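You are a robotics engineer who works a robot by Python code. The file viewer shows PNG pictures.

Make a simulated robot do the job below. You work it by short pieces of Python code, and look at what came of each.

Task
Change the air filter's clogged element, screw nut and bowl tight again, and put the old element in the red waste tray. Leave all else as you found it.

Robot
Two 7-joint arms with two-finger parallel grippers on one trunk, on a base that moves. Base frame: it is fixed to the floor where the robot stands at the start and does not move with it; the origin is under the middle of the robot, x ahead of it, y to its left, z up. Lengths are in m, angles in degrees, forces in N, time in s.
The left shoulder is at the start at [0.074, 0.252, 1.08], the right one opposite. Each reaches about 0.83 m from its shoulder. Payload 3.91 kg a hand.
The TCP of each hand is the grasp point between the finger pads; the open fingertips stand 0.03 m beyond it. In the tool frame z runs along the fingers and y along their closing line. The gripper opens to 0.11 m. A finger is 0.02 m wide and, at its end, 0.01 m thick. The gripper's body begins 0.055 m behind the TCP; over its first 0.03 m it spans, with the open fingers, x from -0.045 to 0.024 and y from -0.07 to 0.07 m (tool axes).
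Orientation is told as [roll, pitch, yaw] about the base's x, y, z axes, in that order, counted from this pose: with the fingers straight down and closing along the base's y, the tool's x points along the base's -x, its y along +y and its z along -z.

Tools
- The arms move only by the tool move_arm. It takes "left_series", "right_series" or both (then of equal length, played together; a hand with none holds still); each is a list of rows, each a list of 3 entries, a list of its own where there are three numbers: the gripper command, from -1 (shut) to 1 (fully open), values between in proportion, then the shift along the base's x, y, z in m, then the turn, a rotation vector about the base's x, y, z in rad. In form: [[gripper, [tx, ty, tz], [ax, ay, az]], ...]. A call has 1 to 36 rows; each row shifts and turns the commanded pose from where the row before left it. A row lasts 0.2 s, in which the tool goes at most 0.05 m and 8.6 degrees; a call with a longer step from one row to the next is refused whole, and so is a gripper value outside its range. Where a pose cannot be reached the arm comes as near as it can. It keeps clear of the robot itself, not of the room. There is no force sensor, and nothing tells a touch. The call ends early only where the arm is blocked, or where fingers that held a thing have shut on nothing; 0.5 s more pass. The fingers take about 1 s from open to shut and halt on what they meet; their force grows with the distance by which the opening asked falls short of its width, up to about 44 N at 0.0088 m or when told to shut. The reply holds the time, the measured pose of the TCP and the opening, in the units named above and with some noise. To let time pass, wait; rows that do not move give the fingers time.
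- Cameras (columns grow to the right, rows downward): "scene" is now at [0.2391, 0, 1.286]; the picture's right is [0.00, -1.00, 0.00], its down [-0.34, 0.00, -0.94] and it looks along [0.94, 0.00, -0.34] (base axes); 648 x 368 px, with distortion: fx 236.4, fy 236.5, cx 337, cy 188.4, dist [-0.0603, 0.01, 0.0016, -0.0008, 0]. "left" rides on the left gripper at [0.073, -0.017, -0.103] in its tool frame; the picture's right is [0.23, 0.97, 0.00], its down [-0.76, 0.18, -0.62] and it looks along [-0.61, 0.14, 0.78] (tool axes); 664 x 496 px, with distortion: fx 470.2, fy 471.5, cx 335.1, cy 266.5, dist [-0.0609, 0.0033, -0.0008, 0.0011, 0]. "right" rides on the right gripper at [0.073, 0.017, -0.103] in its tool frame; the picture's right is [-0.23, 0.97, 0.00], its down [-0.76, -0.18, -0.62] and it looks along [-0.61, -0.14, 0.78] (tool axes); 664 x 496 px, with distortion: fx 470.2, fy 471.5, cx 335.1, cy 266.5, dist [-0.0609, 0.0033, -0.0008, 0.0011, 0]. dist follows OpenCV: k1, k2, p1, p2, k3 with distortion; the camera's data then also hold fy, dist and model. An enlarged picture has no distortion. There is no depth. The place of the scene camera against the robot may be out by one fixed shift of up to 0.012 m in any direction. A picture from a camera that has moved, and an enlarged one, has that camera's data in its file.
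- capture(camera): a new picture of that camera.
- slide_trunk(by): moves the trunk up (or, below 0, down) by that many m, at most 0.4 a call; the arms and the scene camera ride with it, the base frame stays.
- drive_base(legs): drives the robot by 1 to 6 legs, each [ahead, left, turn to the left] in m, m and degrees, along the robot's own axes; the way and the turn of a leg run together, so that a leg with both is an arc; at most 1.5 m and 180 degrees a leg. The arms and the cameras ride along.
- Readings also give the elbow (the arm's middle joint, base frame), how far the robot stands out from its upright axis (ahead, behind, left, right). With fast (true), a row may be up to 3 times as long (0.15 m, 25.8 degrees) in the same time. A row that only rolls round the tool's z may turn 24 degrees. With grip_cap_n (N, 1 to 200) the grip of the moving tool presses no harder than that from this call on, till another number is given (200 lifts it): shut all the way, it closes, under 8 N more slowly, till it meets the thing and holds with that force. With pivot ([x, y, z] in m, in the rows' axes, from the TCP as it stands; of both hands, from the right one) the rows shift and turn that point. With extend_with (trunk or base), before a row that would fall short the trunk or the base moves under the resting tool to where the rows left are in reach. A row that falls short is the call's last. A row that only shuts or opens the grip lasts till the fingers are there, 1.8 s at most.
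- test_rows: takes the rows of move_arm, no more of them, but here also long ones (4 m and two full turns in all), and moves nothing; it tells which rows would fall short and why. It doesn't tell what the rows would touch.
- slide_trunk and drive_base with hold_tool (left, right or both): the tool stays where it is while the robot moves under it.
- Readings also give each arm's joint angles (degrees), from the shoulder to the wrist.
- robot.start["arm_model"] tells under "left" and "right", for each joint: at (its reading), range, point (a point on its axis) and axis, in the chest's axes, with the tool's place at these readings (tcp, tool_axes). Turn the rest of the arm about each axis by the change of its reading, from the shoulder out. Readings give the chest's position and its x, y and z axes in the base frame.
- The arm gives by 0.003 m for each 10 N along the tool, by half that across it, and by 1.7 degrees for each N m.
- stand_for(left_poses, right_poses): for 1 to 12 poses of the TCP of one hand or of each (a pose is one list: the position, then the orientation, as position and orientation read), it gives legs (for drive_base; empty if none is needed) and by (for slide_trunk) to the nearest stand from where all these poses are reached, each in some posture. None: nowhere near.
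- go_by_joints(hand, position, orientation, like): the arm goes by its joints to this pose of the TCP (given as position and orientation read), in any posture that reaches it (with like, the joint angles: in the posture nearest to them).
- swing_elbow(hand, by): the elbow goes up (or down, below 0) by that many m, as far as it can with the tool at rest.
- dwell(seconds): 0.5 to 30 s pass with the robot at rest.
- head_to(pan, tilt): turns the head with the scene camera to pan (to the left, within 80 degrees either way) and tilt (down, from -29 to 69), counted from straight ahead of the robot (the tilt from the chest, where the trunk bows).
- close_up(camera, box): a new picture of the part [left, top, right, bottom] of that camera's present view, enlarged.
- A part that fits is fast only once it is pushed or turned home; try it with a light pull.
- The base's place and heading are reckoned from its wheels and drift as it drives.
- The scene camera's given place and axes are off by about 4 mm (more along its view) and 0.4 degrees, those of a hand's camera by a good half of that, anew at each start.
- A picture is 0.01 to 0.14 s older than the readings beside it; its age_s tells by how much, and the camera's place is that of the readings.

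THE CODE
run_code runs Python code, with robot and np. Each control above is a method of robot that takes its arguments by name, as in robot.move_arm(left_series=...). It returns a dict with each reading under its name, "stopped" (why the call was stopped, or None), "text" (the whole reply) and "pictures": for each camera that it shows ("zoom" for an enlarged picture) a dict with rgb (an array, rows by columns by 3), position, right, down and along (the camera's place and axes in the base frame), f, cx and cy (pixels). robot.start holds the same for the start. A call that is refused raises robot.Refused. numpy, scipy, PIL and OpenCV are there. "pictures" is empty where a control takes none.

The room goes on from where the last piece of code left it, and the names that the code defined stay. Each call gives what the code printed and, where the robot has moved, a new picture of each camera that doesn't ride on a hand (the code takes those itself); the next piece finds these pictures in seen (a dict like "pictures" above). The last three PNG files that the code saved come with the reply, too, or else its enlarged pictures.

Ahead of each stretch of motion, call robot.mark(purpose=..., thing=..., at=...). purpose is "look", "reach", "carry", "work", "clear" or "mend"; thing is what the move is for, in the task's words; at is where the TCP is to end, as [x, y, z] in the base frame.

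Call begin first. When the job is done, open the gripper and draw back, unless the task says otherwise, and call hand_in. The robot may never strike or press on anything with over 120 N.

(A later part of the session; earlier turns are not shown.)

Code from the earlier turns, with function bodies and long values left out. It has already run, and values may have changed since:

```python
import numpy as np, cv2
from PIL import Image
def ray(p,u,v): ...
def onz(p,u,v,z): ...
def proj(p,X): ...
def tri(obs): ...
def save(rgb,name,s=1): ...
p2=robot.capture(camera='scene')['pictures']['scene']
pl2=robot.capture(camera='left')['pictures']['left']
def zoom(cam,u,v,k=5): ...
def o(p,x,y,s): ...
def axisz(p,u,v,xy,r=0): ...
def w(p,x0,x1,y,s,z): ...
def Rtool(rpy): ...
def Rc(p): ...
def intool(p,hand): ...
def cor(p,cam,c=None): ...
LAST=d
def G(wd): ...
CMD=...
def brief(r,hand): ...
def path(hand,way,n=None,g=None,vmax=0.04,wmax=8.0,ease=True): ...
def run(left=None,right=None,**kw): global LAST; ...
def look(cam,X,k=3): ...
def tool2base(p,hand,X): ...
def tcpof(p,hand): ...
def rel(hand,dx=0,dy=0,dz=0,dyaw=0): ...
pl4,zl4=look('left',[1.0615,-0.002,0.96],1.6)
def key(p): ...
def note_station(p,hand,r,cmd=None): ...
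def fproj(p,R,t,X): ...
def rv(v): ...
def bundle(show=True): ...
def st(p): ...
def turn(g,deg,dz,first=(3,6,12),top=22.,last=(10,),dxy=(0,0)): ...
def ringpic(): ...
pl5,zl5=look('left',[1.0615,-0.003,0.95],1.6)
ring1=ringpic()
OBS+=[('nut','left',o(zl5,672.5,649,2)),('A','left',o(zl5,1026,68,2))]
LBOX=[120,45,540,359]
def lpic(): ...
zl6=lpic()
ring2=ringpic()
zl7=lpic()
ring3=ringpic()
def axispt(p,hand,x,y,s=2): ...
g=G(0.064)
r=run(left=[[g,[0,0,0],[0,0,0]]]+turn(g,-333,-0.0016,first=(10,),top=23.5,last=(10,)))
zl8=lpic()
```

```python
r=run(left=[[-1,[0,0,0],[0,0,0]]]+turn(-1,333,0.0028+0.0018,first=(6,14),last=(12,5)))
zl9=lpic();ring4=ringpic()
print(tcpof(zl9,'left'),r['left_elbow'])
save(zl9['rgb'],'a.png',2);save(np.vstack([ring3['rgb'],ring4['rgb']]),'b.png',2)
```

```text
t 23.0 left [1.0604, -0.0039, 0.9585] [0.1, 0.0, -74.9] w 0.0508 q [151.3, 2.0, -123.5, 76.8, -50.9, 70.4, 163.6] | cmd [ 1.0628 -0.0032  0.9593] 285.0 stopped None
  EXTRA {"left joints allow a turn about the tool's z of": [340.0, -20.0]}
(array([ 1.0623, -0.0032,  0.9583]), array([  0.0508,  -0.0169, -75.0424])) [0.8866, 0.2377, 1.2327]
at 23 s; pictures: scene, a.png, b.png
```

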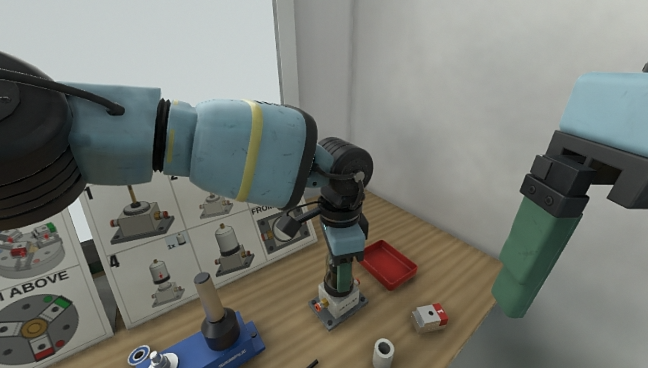

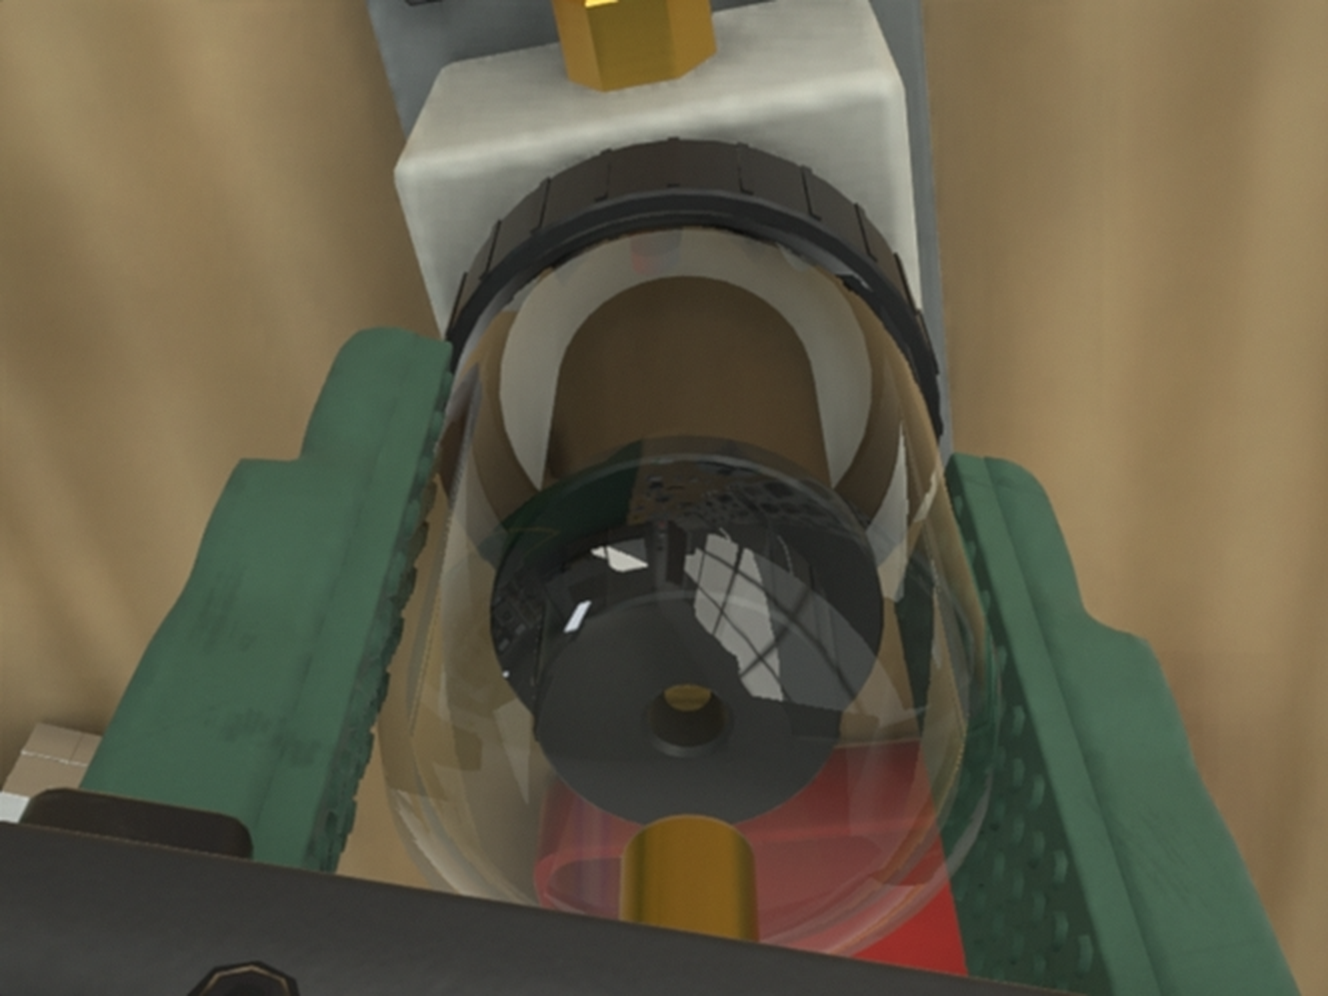

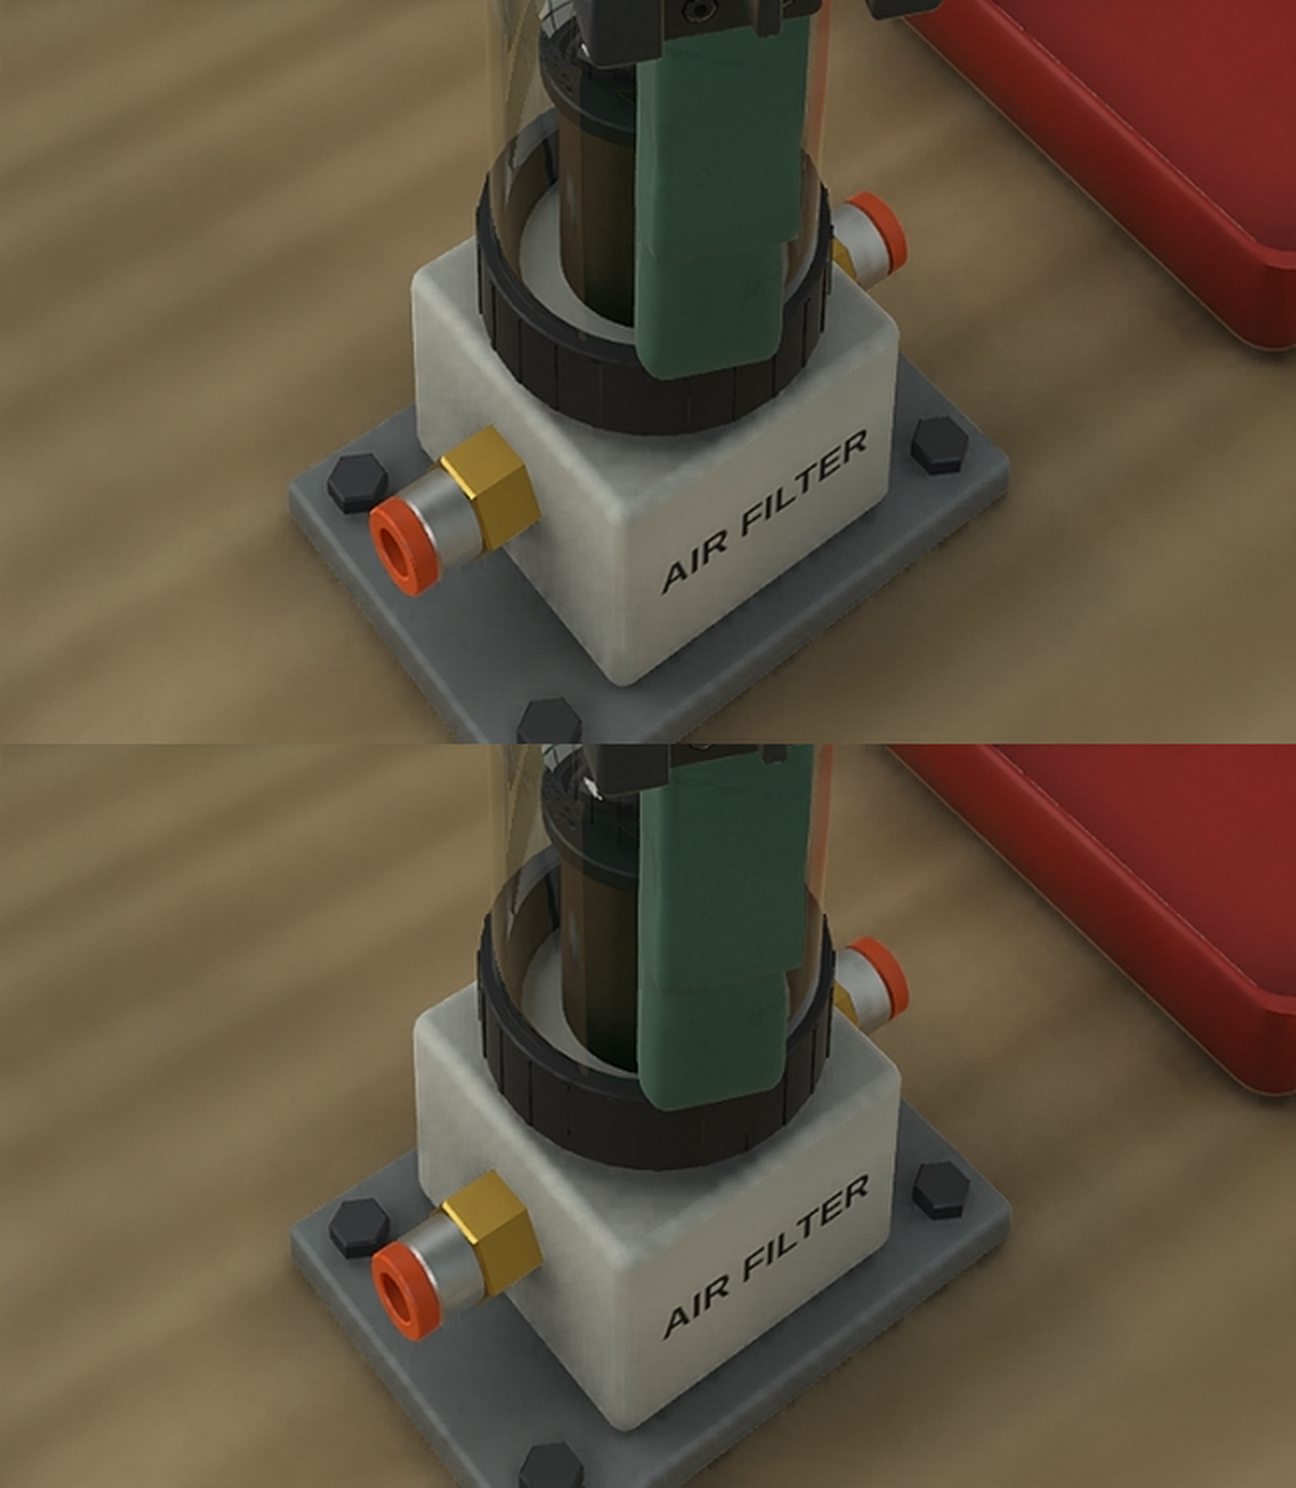

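```python
print(axispt(zl9,'left',688,718))
r=run(left=[[g,[0,0,0],[0,0,0]]]+turn(g,-333,-0.0018,first=(10,),top=23.5,last=(10,))+[[-1,[0,0,0],[0,0,0]]]+turn(-1,110,0.0009+0.0018,first=(6,14),last=(12,)))
zl10=lpic();ring5=ringpic()
print(tcpof(zl10,'left'),r['left_elbow'])
save(zl10['rgb'],'a.png',2);save(np.vstack([ring4['rgb'],ring5['rgb']]),'b.png',2)
```

```text
[ -0.0352  -0.1428 -10.0563]
t 29.2 left [1.0604, -0.003, 0.9613] [0.0, 0.3, 61.6] w 0.0505 q [135.5, 8.3, -98.8, 76.9, -74.4, 86.7, -51.3] | cmd [ 1.0628 -0.0032  0.9602] 62.0 stopped None
  EXTRA {"left joints allow a turn about the tool's z of": [120.0, -250.0]}
(array([ 1.061 , -0.0019,  0.9593]), array([-0.0046,  0.2844, 61.6941])) [0.9164, 0.2684, 1.1578]
at 29 s; pictures: scene, a.png, b.png
```

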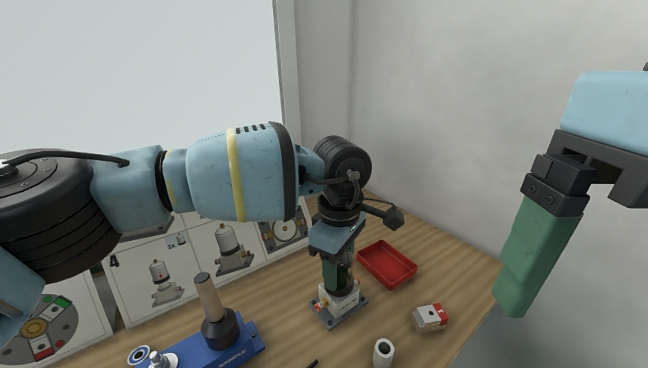

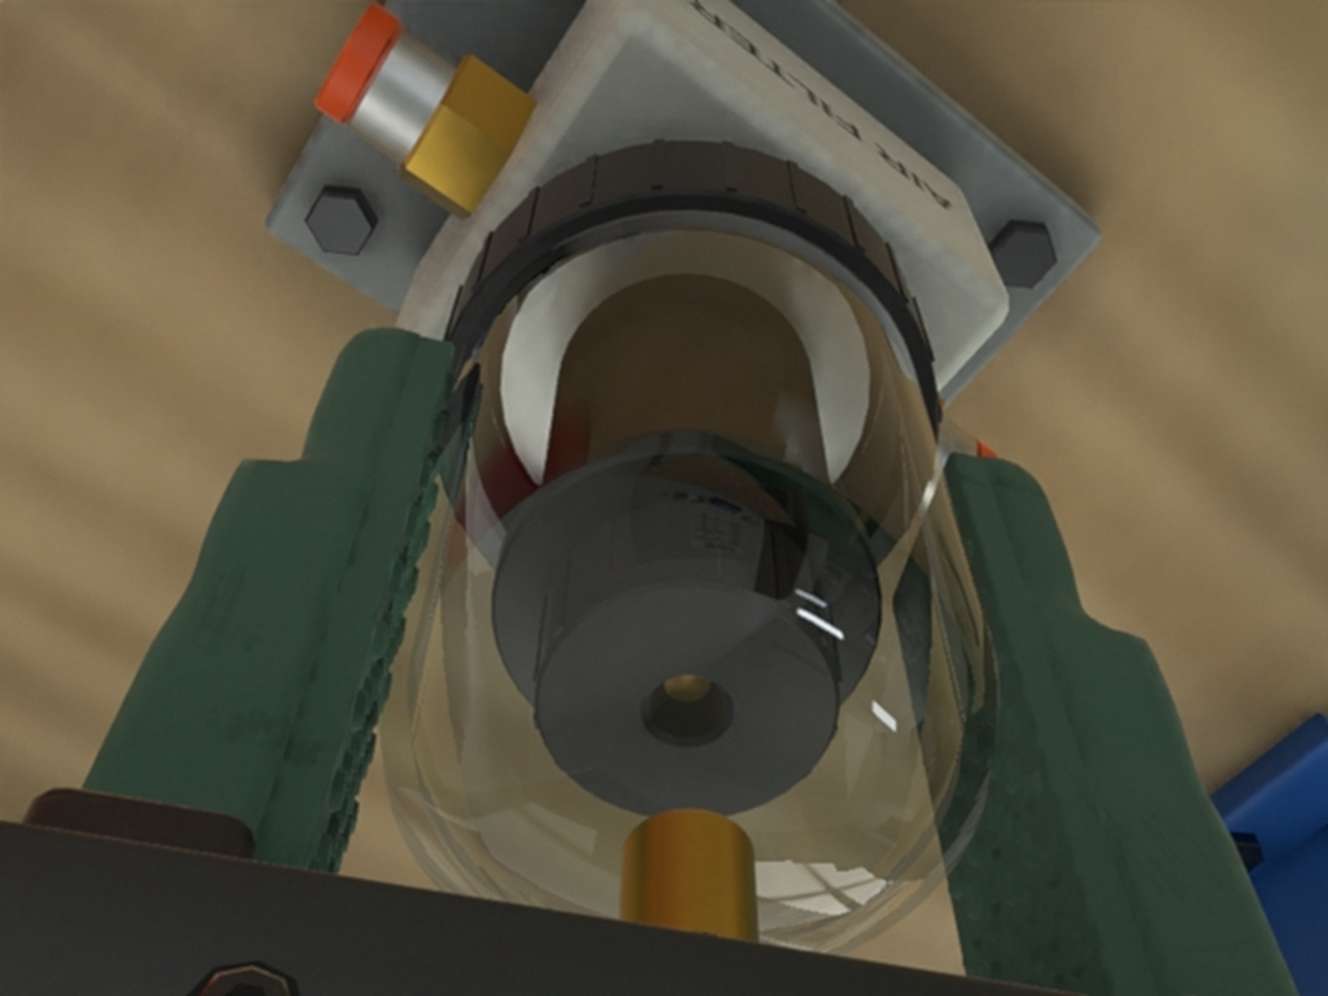

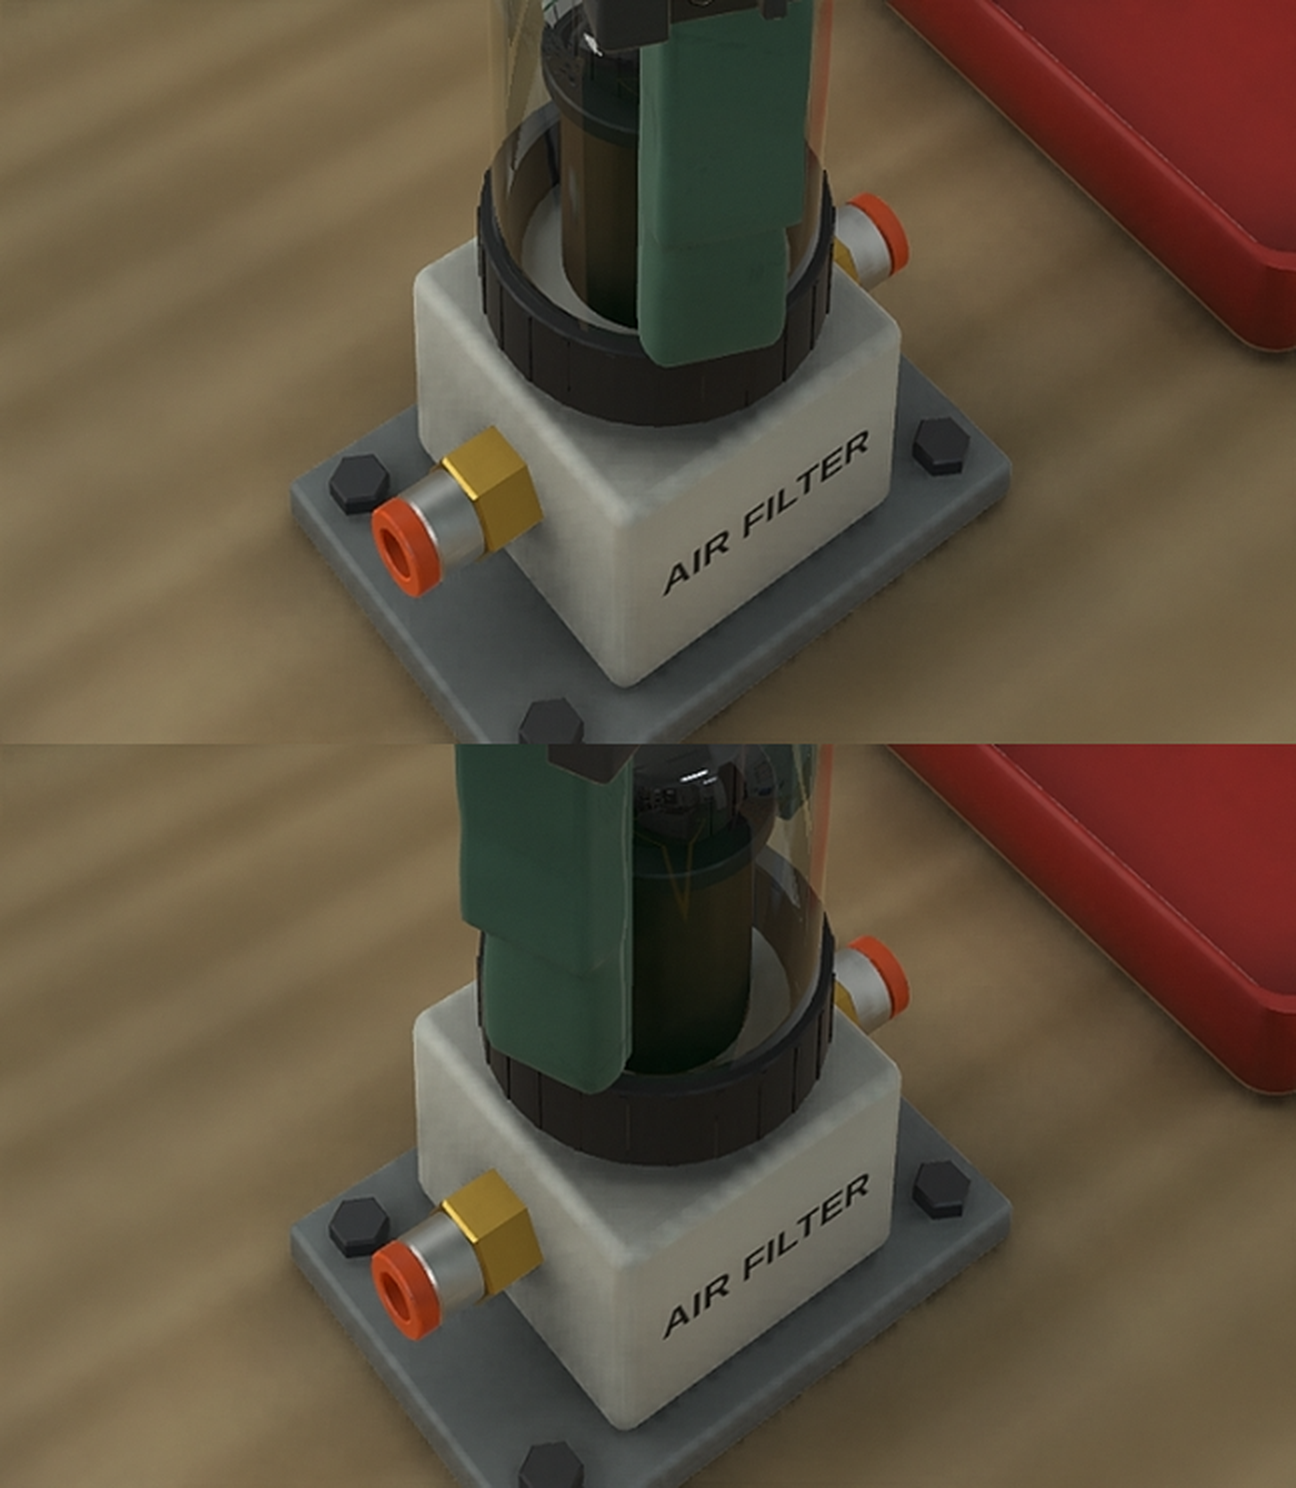

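```python
print(axispt(zl10,'left',688,710))
r=run(left=turn(-1,223,0.0019+0.0004,first=(8,16),last=(12,5)))
zl11=lpic();ring6=ringpic()
print(tcpof(zl11,'left'),r['left_elbow'])
save(zl11['rgb'],'a.png',2);save(np.vstack([ring5['rgb'],ring6['rgb']]),'b.png',2)
```

```text
[-0.0339 -0.1375 -8.9804]
t 32.1 left [1.0617, -0.0028, 0.9611] [0.1, 0.3, -75.3] w 0.0505 q [151.3, 2.0, -123.1, 76.5, -51.0, 71.1, 163.4] | cmd [ 1.0628 -0.0032  0.9625] 285.0 stopped None
  EXTRA {"left joints allow a turn about the tool's z of": [340.0, -20.0]}
(array([ 1.061 , -0.0023,  0.9617]), array([ -0.0497,   0.2648, -75.1788])) [0.8888, 0.2349, 1.2353]
at 32 s; pictures: scene, a.png, b.png
```

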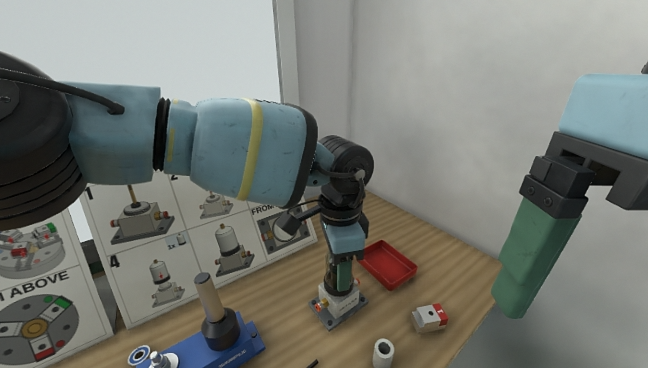

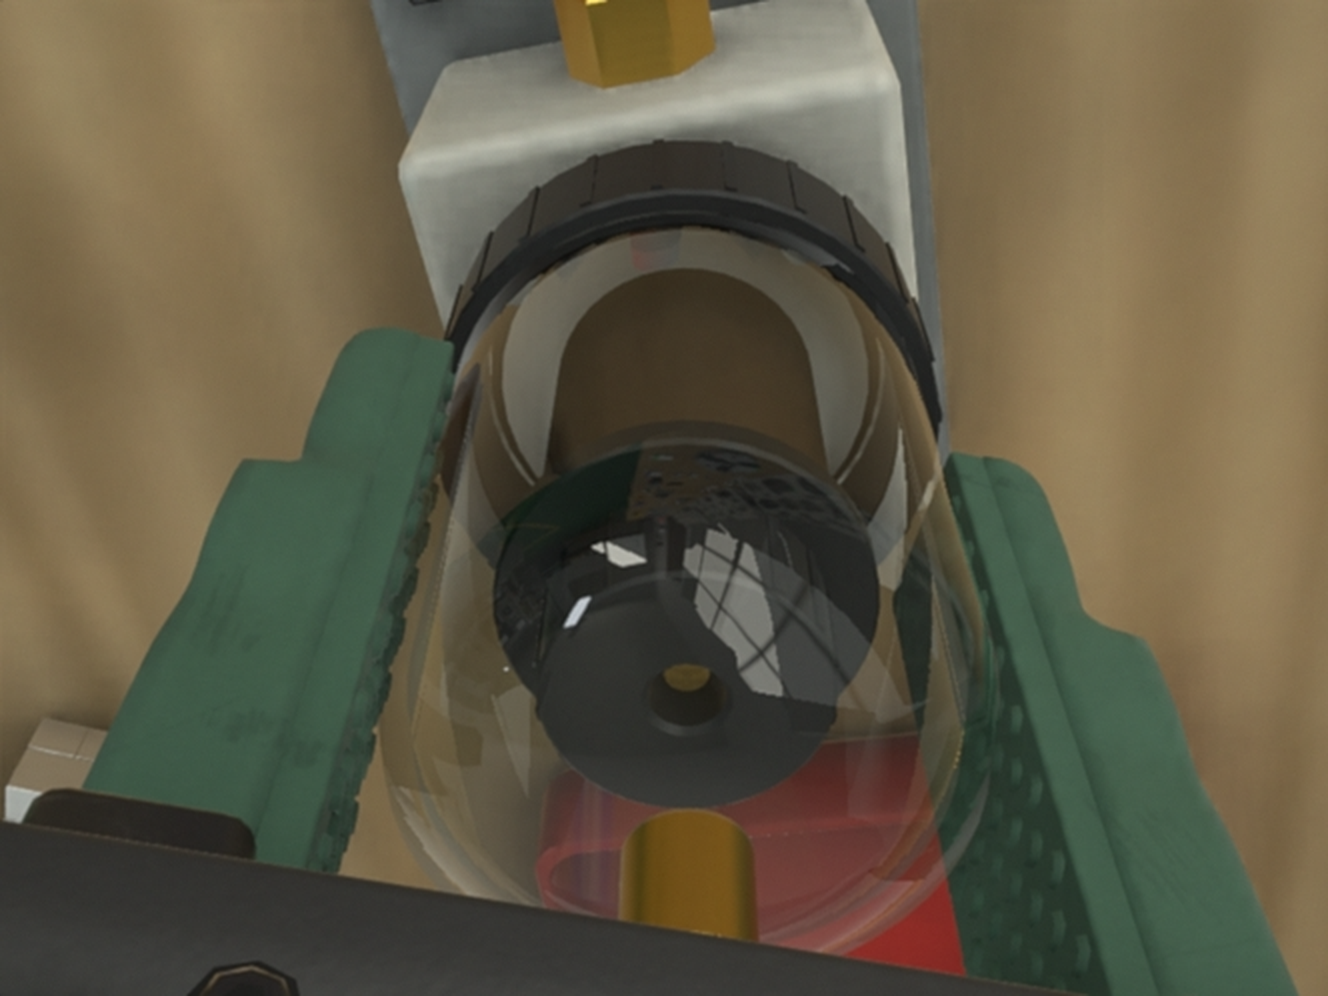

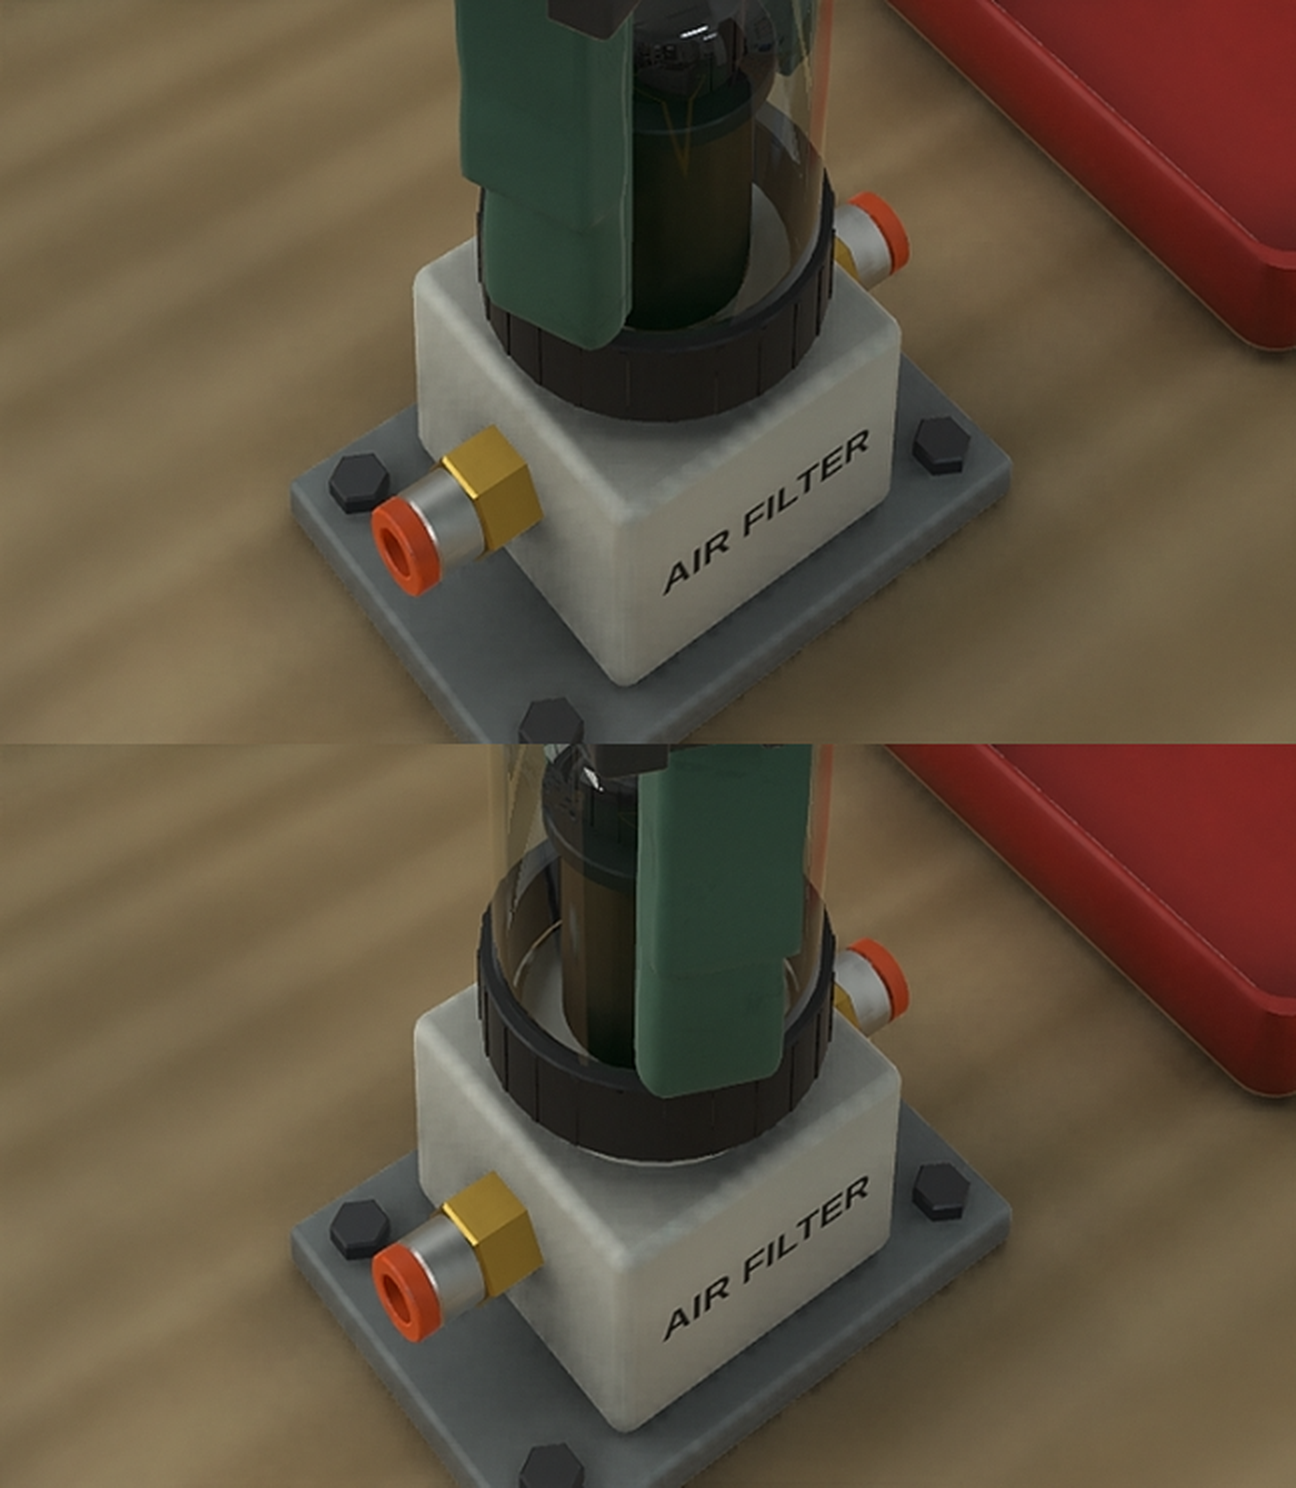

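```python
print(axispt(zl11,'left',687,699))
r=run(left=[[g,[0,0,0],[0,0,0]]]+turn(g,-165,-0.0022,first=(10,),top=23.5,last=(10,))+[[-1,[0,0,0],[0,0,0]]]+turn(-1,165,0.0014+0.002,first=(6,14),last=(12,5)))
zl12=lpic();ring7=ringpic()
print(tcpof(zl12,'left'),r['left_elbow'])
save(zl12['rgb'],'a.png',2);save(np.vstack([ring6['rgb'],ring7['rgb']]),'b.png',2)
```

```text
[-0.0525 -0.2135 -7.4757]
t 37.7 left [1.0623, -0.0038, 0.9647] [0.2, 0.1, -74.9] w 0.0508 q [151.2, 2.5, -122.2, 76.8, -51.8, 71.4, 164.1] | cmd [ 1.0628 -0.0032  0.9637] 285.0 stopped None
  EXTRA {"left joints allow a turn about the tool's z of": [340.0, -20.0]}
(array([ 1.0613, -0.003 ,  0.9657]), array([  0.1754,  -0.0971, -74.8996])) [0.8869, 0.2382, 1.2335]
at 38 s; pictures: scene, a.png, b.png
```

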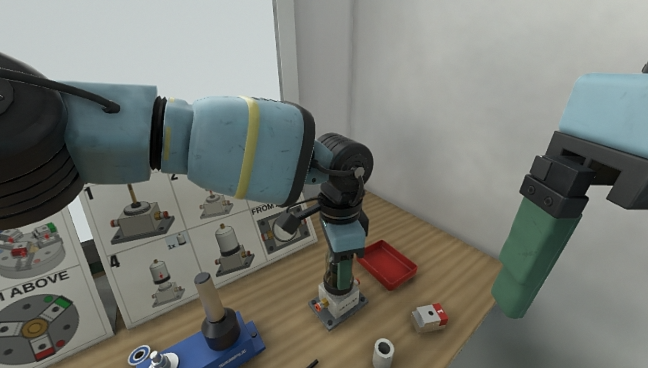

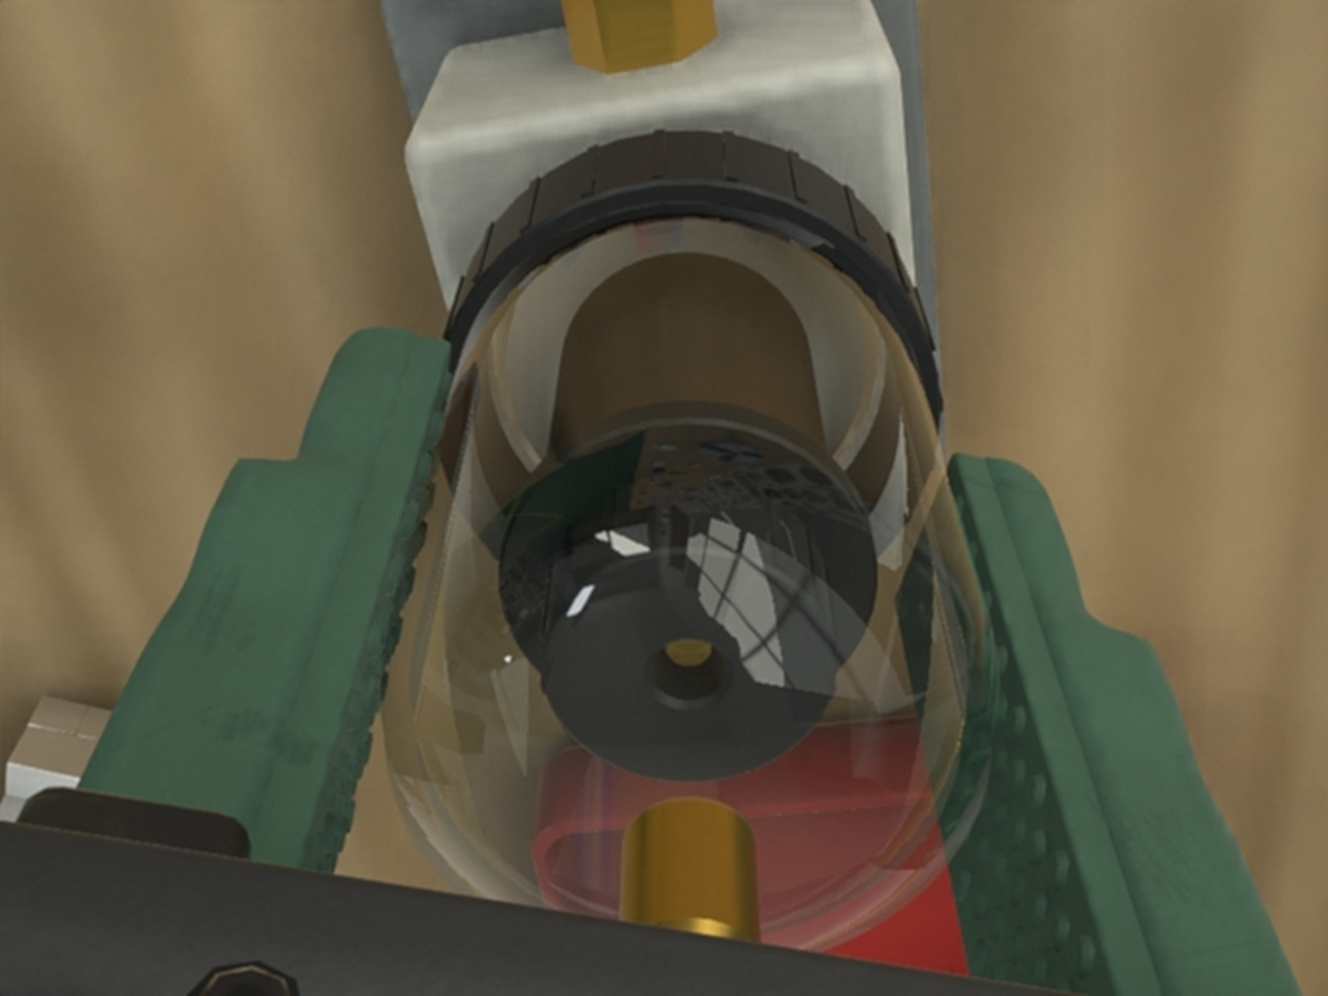

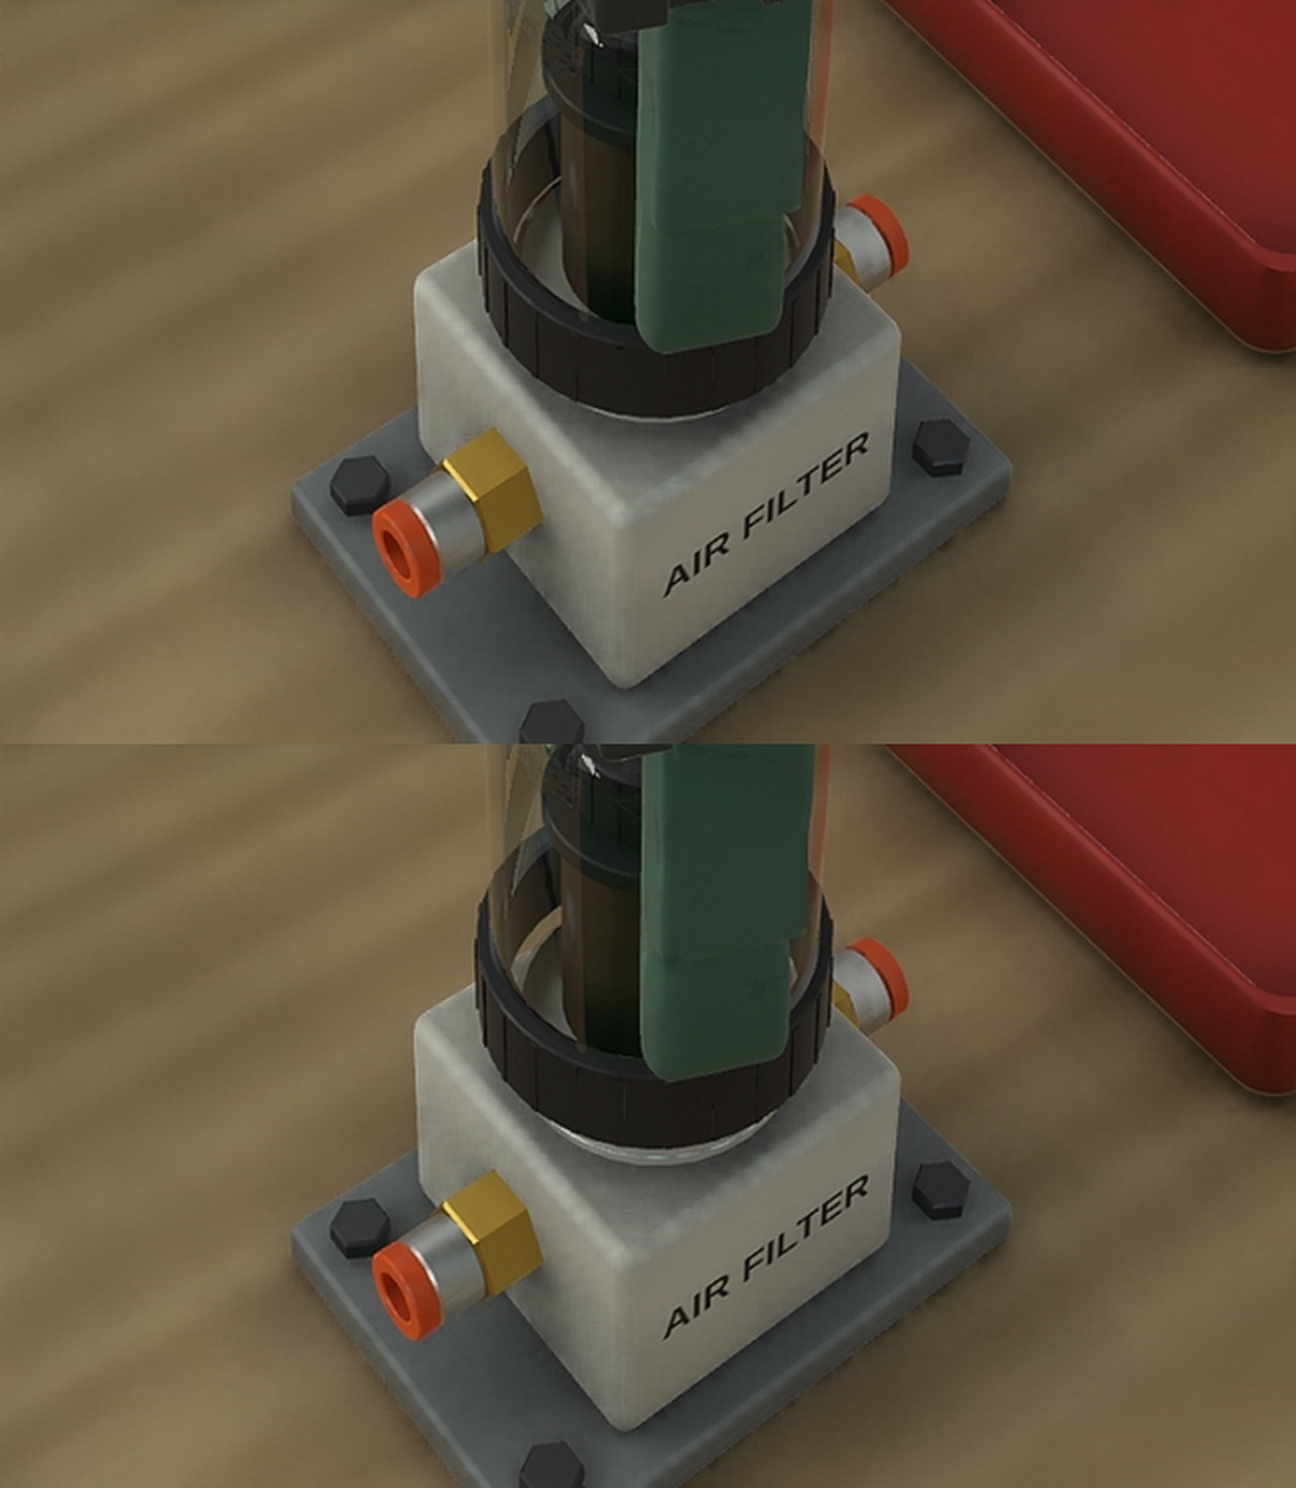

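```python
print(axispt(zl12,'left',688.5,674))
BOWL_FREE=dict(p=CMD['left']['p'].copy(),yaw=CMD['left']['yaw'])
print('holder top',tri([(cor(p2,'scene'),202,277.5),(cor(pl2,'left'),379,104)]))
print(LAST['right_position'],LAST['right_orientation'])
CMD['right']['p']=np.array([0.8427,-0.166,1.1735])
for yw in (-200,-220,-240,-250,-260,-270):
    t=robot.test_rows(right_series=[[1,[0.11,0.015,-0.065],[0,0,np.radians(-70)]],[1,[0.109,0.148,-0.09],[0,0,np.radians(-100)]],[1,[0,0,-0.033],[0,0,np.radians(yw+170)]]],left_series=[[-1,[-0.08,0.2,0.16],[0,0,0]],[-1,[0,0,0],[0,0,0]],[-1,[0,0,0],[0,0,0]]])
    print(yw,t['text'])
```

```text
[-0.0174 -0.0703 -3.9502]
holder top (array([0.9647, 0.1782, 1.0286]), [array([-1.1,  0.6]), array([-2.2,  1.3])])
[0.8426, -0.1656, 1.173] [0.0, 0.0, 0.0]
-200 every row is in reach
-220 every row is in reach
-240 every row is in reach
-250 every row is in reach
-260 every row is in reach
-270 every row is in reach
at 38 s; pictures: scene
```

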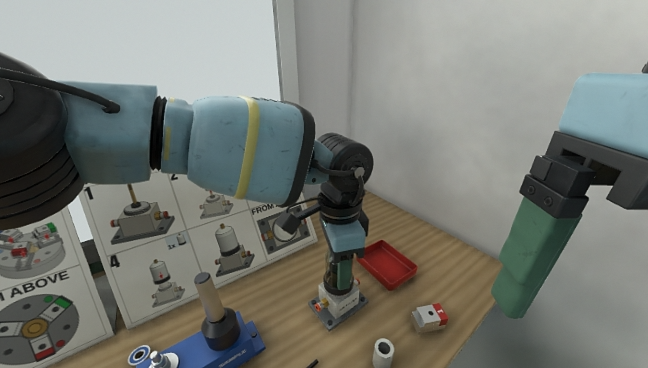

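```python
L=path('left',[rel('left',dz=0.02),rel('left',dz=0.075),([1.045,0.06,1.10],285),([1.0,0.21,1.125],285)],vmax=0.025)
Rr=path('right',[([0.91,-0.19,1.12],-45),([0.98,-0.16,1.08],-140),([1.0615,-0.003,1.035],-275)],g=G(0.05),wmax=8.05)
print(len(L),len(Rr));print(np.cumsum([x[1] for x in L],0))
Lp=L+[[-1,[0,0,0],[0,0,0]]]*(len(Rr)-len(L))
t=robot.test_rows(left_series=Lp,right_series=Rr);print(t['text'])
if t['text']=='every row is in reach':
    robot.mark(purpose='carry',thing='bowl (left hand lifts it aside; right hand reaches for the nut)',at=[1.0,0.21,1.125])
    r=run(left=L,right=Rr)
    pr4,zr4=look('right',[1.0615,-0.003,0.94],2);note_station(pr4,'right',r,CMD['right']['p'])
    ps5,zs5=look('scene',[1.0615,-0.003,0.955],3)
    print(tcpof(pr4,'right'),r['right_elbow'],r['left_elbow'])
    save(zr4['rgb'],'a.png',2);save(zs5['rgb'],'b.png',2.5)
```

```text
15 36
[[ 0.      0.      0.0107]
 [ 0.      0.      0.0312]
 [ 0.      0.      0.0561]
 [-0.      0.0002  0.0779]
 [-0.0026  0.0093  0.0978]
 [-0.0078  0.0281  0.1163]
 [-0.0141  0.0502  0.1306]
 [-0.0198  0.0703  0.1386]
 [-0.0256  0.0901  0.1446]
 [-0.0318  0.111   0.1499]
 [-0.0384  0.1329  0.1543]
 [-0.0453  0.156   0.1578]
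 [-0.0527  0.1801  0.1601]
 [-0.0592  0.2015  0.1612]
 [-0.0628  0.2132  0.1613]]
every row is in reach
t 45.8 left [0.9967, 0.2105, 1.1263] [0.0, -0.1, -75.1] w 0.0506 q [163.9, 39.5, -107.8, 96.4, -57.0, 97.2, 158.8] | cmd [1.    0.21  1.125] 285.0 stopped None
  EXTRA {"left joints allow a turn about the tool's z of": [340.0, -10.0], "right joints allow a turn about the tool's z of": [30.0, -330.0]}
t 45.8 right [1.0608, -0.0026, 1.0341] [0.0, 0.4, 84.9] w 0.0498 q [153.0, 4.3, -114.0, 72.0, -53.1, 82.7, 153.4] | cmd [ 1.0615 -0.003   1.035 ] -275.0 stopped None
  EXTRA {"left joints allow a turn about the tool's z of": [340.0, -10.0], "right joints allow a turn about the tool's z of": [30.0, -330.0]}
(array([ 1.0615, -0.0044,  1.0358]), array([ 0.1161,  0.2678, 84.7754])) [0.8811, -0.2509, 1.2462] [0.7978, 0.4395, 1.2627]
at 46 s; pictures: scene, a.png, b.png
```

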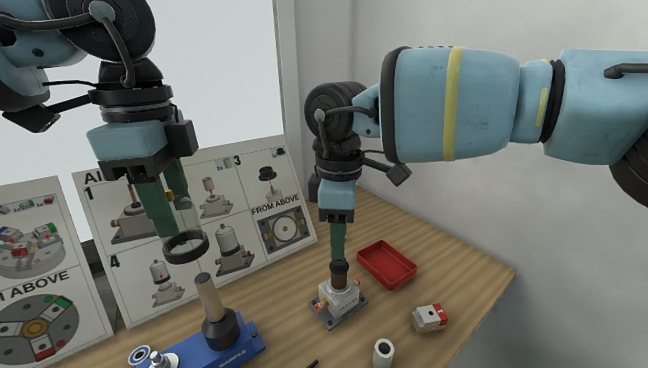

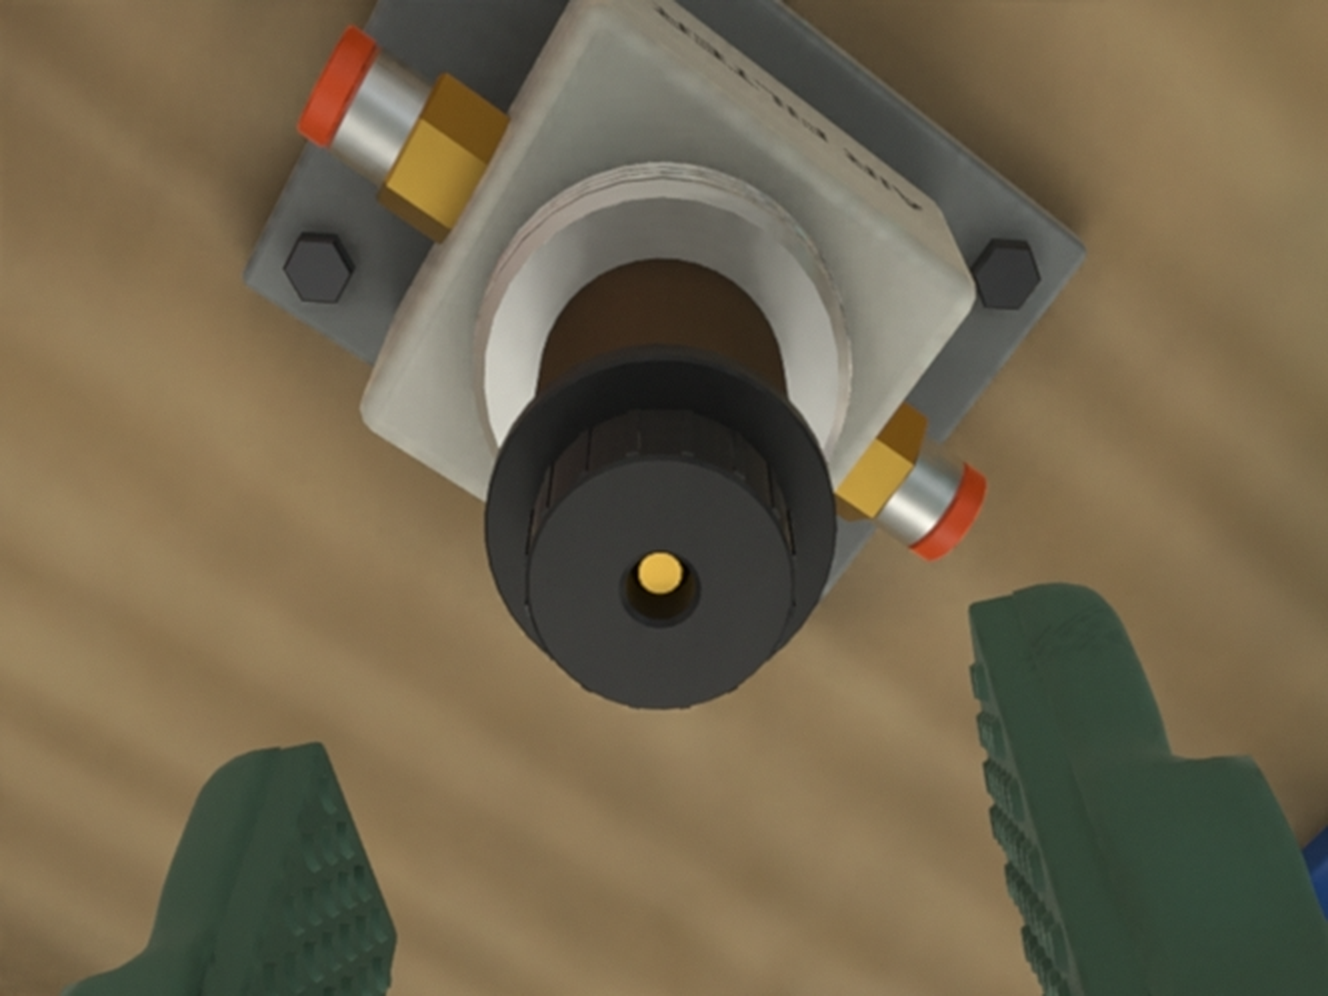

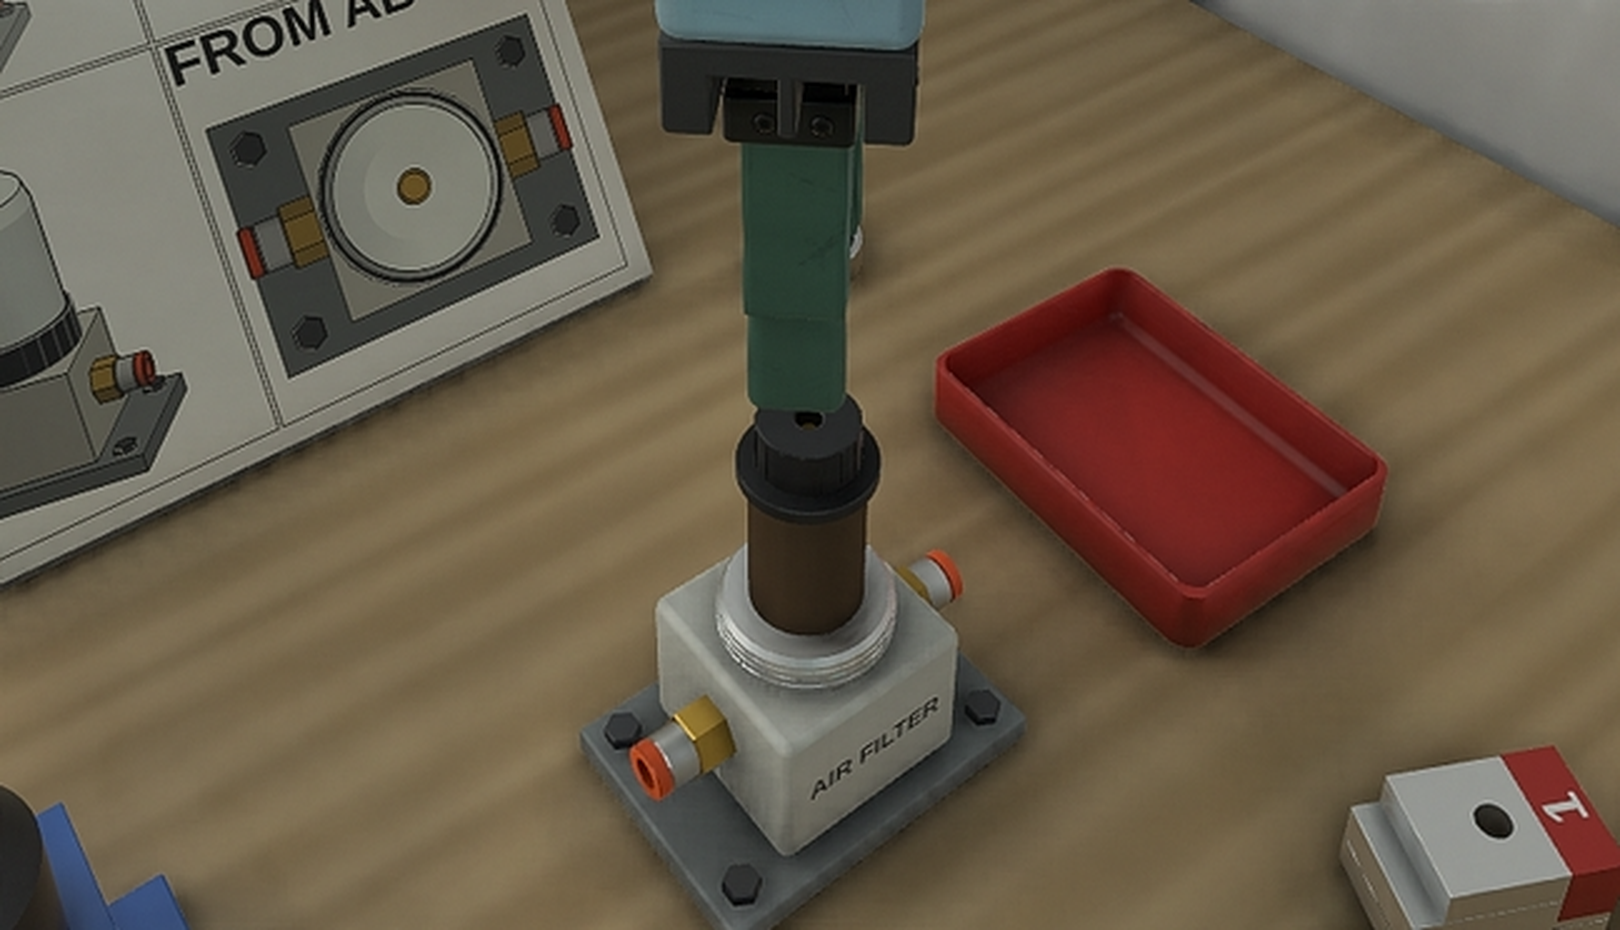

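```python
OBS+=[('nut','right',o(zr4,660,589,2)),('stud','right',o(zr4,660.5,573,2)),('C','right',o(zr4,317,272,2)),('A','right',o(zr4,1007,279,2)),
('A','scene',o(zs5,741,883,2.5)),('B','scene',o(zs5,622,728,2.5)),('C','scene',o(zs5,982,704,2.5)),('jaw','scene',o(zs5,1493.5,821,2.5))]
P=bundle()
tp=tcpof(st(pr4),'right');print(tp,P['nut']-tp[0])
ax=P['nut'][:2];q=cor(st(zs5),'scene')
print('knob top',axisz(*o(q,808,458,2.5),ax,0.013),'knob base',axisz(*o(q,808,497,2.5),ax,0.013),'flange top',axisz(*o(q,808,514,2.5),ax,0.018),'flange bottom',axisz(*o(q,808,523,2.5),ax,0.018),'elem bottom',axisz(*o(q,808,635,2.5),ax,0.015))
def circ(c,r,z,n=72):
    a=np.linspace(0,2*np.pi,n,endpoint=False);return np.c_[c[0]+r*np.cos(a),c[1]+r*np.sin(a),np.full(n,z)]
def overlay(p,sets,name,s=2):
    im=np.array(Image.fromarray(p['rgb'].astype(np.uint8)).resize((int(p['rgb'].shape[1]*s),int(p['rgb'].shape[0]*s)),Image.LANCZOS))
    im=(255*(im/255.)**0.7).astype(np.uint8)
    for X in sets:
        for u,v in (proj(p,X)+.5)*s-.5: cv2.circle(im,(int(round(u)),int(round(v))),1,(0,255,255),-1)
    save(im,name)
S=[circ(ax,0.013,P['nut'][2]),circ(ax,0.018,0.9545),circ(ax,0.015,0.911)]
overlay(cor(st(zr4),'right'),S,'a.png');overlay(q,S,'b.png',2.5)
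```

```text
left [-1.4798 -0.4287 -3.0592] [-0.1216  0.3575 -0.2261]
right [-0.5073 -0.2661  1.8146] [ 0.0743 -0.0423  0.1026]
scene [-3.8182  5.2273 -2.2049] [-0.0633  0.0915 -0.4851]
tip [0.0097 0.0558 0.0292] cmd offs [-0.0013  0.0004  0.001  -0.0002  0.      0.0007] cost 866.8652544181713 maxres 271.03472407523805
A [1.0149 0.0124 0.8622]
B [1.0576 0.0455 0.8621]
C [ 1.0656 -0.0519  0.8621]
brass [ 1.0616 -0.0033  0.9939]
jaw [ 1.0198 -0.171   0.8803]
new [ 0.9522 -0.0731  0.894 ]
nut [ 1.0615 -0.0031  0.9692]
stud [ 1.0615 -0.0032  0.9655]
(array([ 1.0613, -0.003 ,  1.0357]), array([ 0.1579,  0.2996, 84.6749])) [ 0.0002 -0.0002 -0.0665]
knob top 0.9691146160634689 knob base 0.9565979042992547 flange top 0.9563586368829211 flange bottom 0.9534332990492281 elem bottom 0.9117467880174546
at 46 s; pictures: a.png, b.png
```

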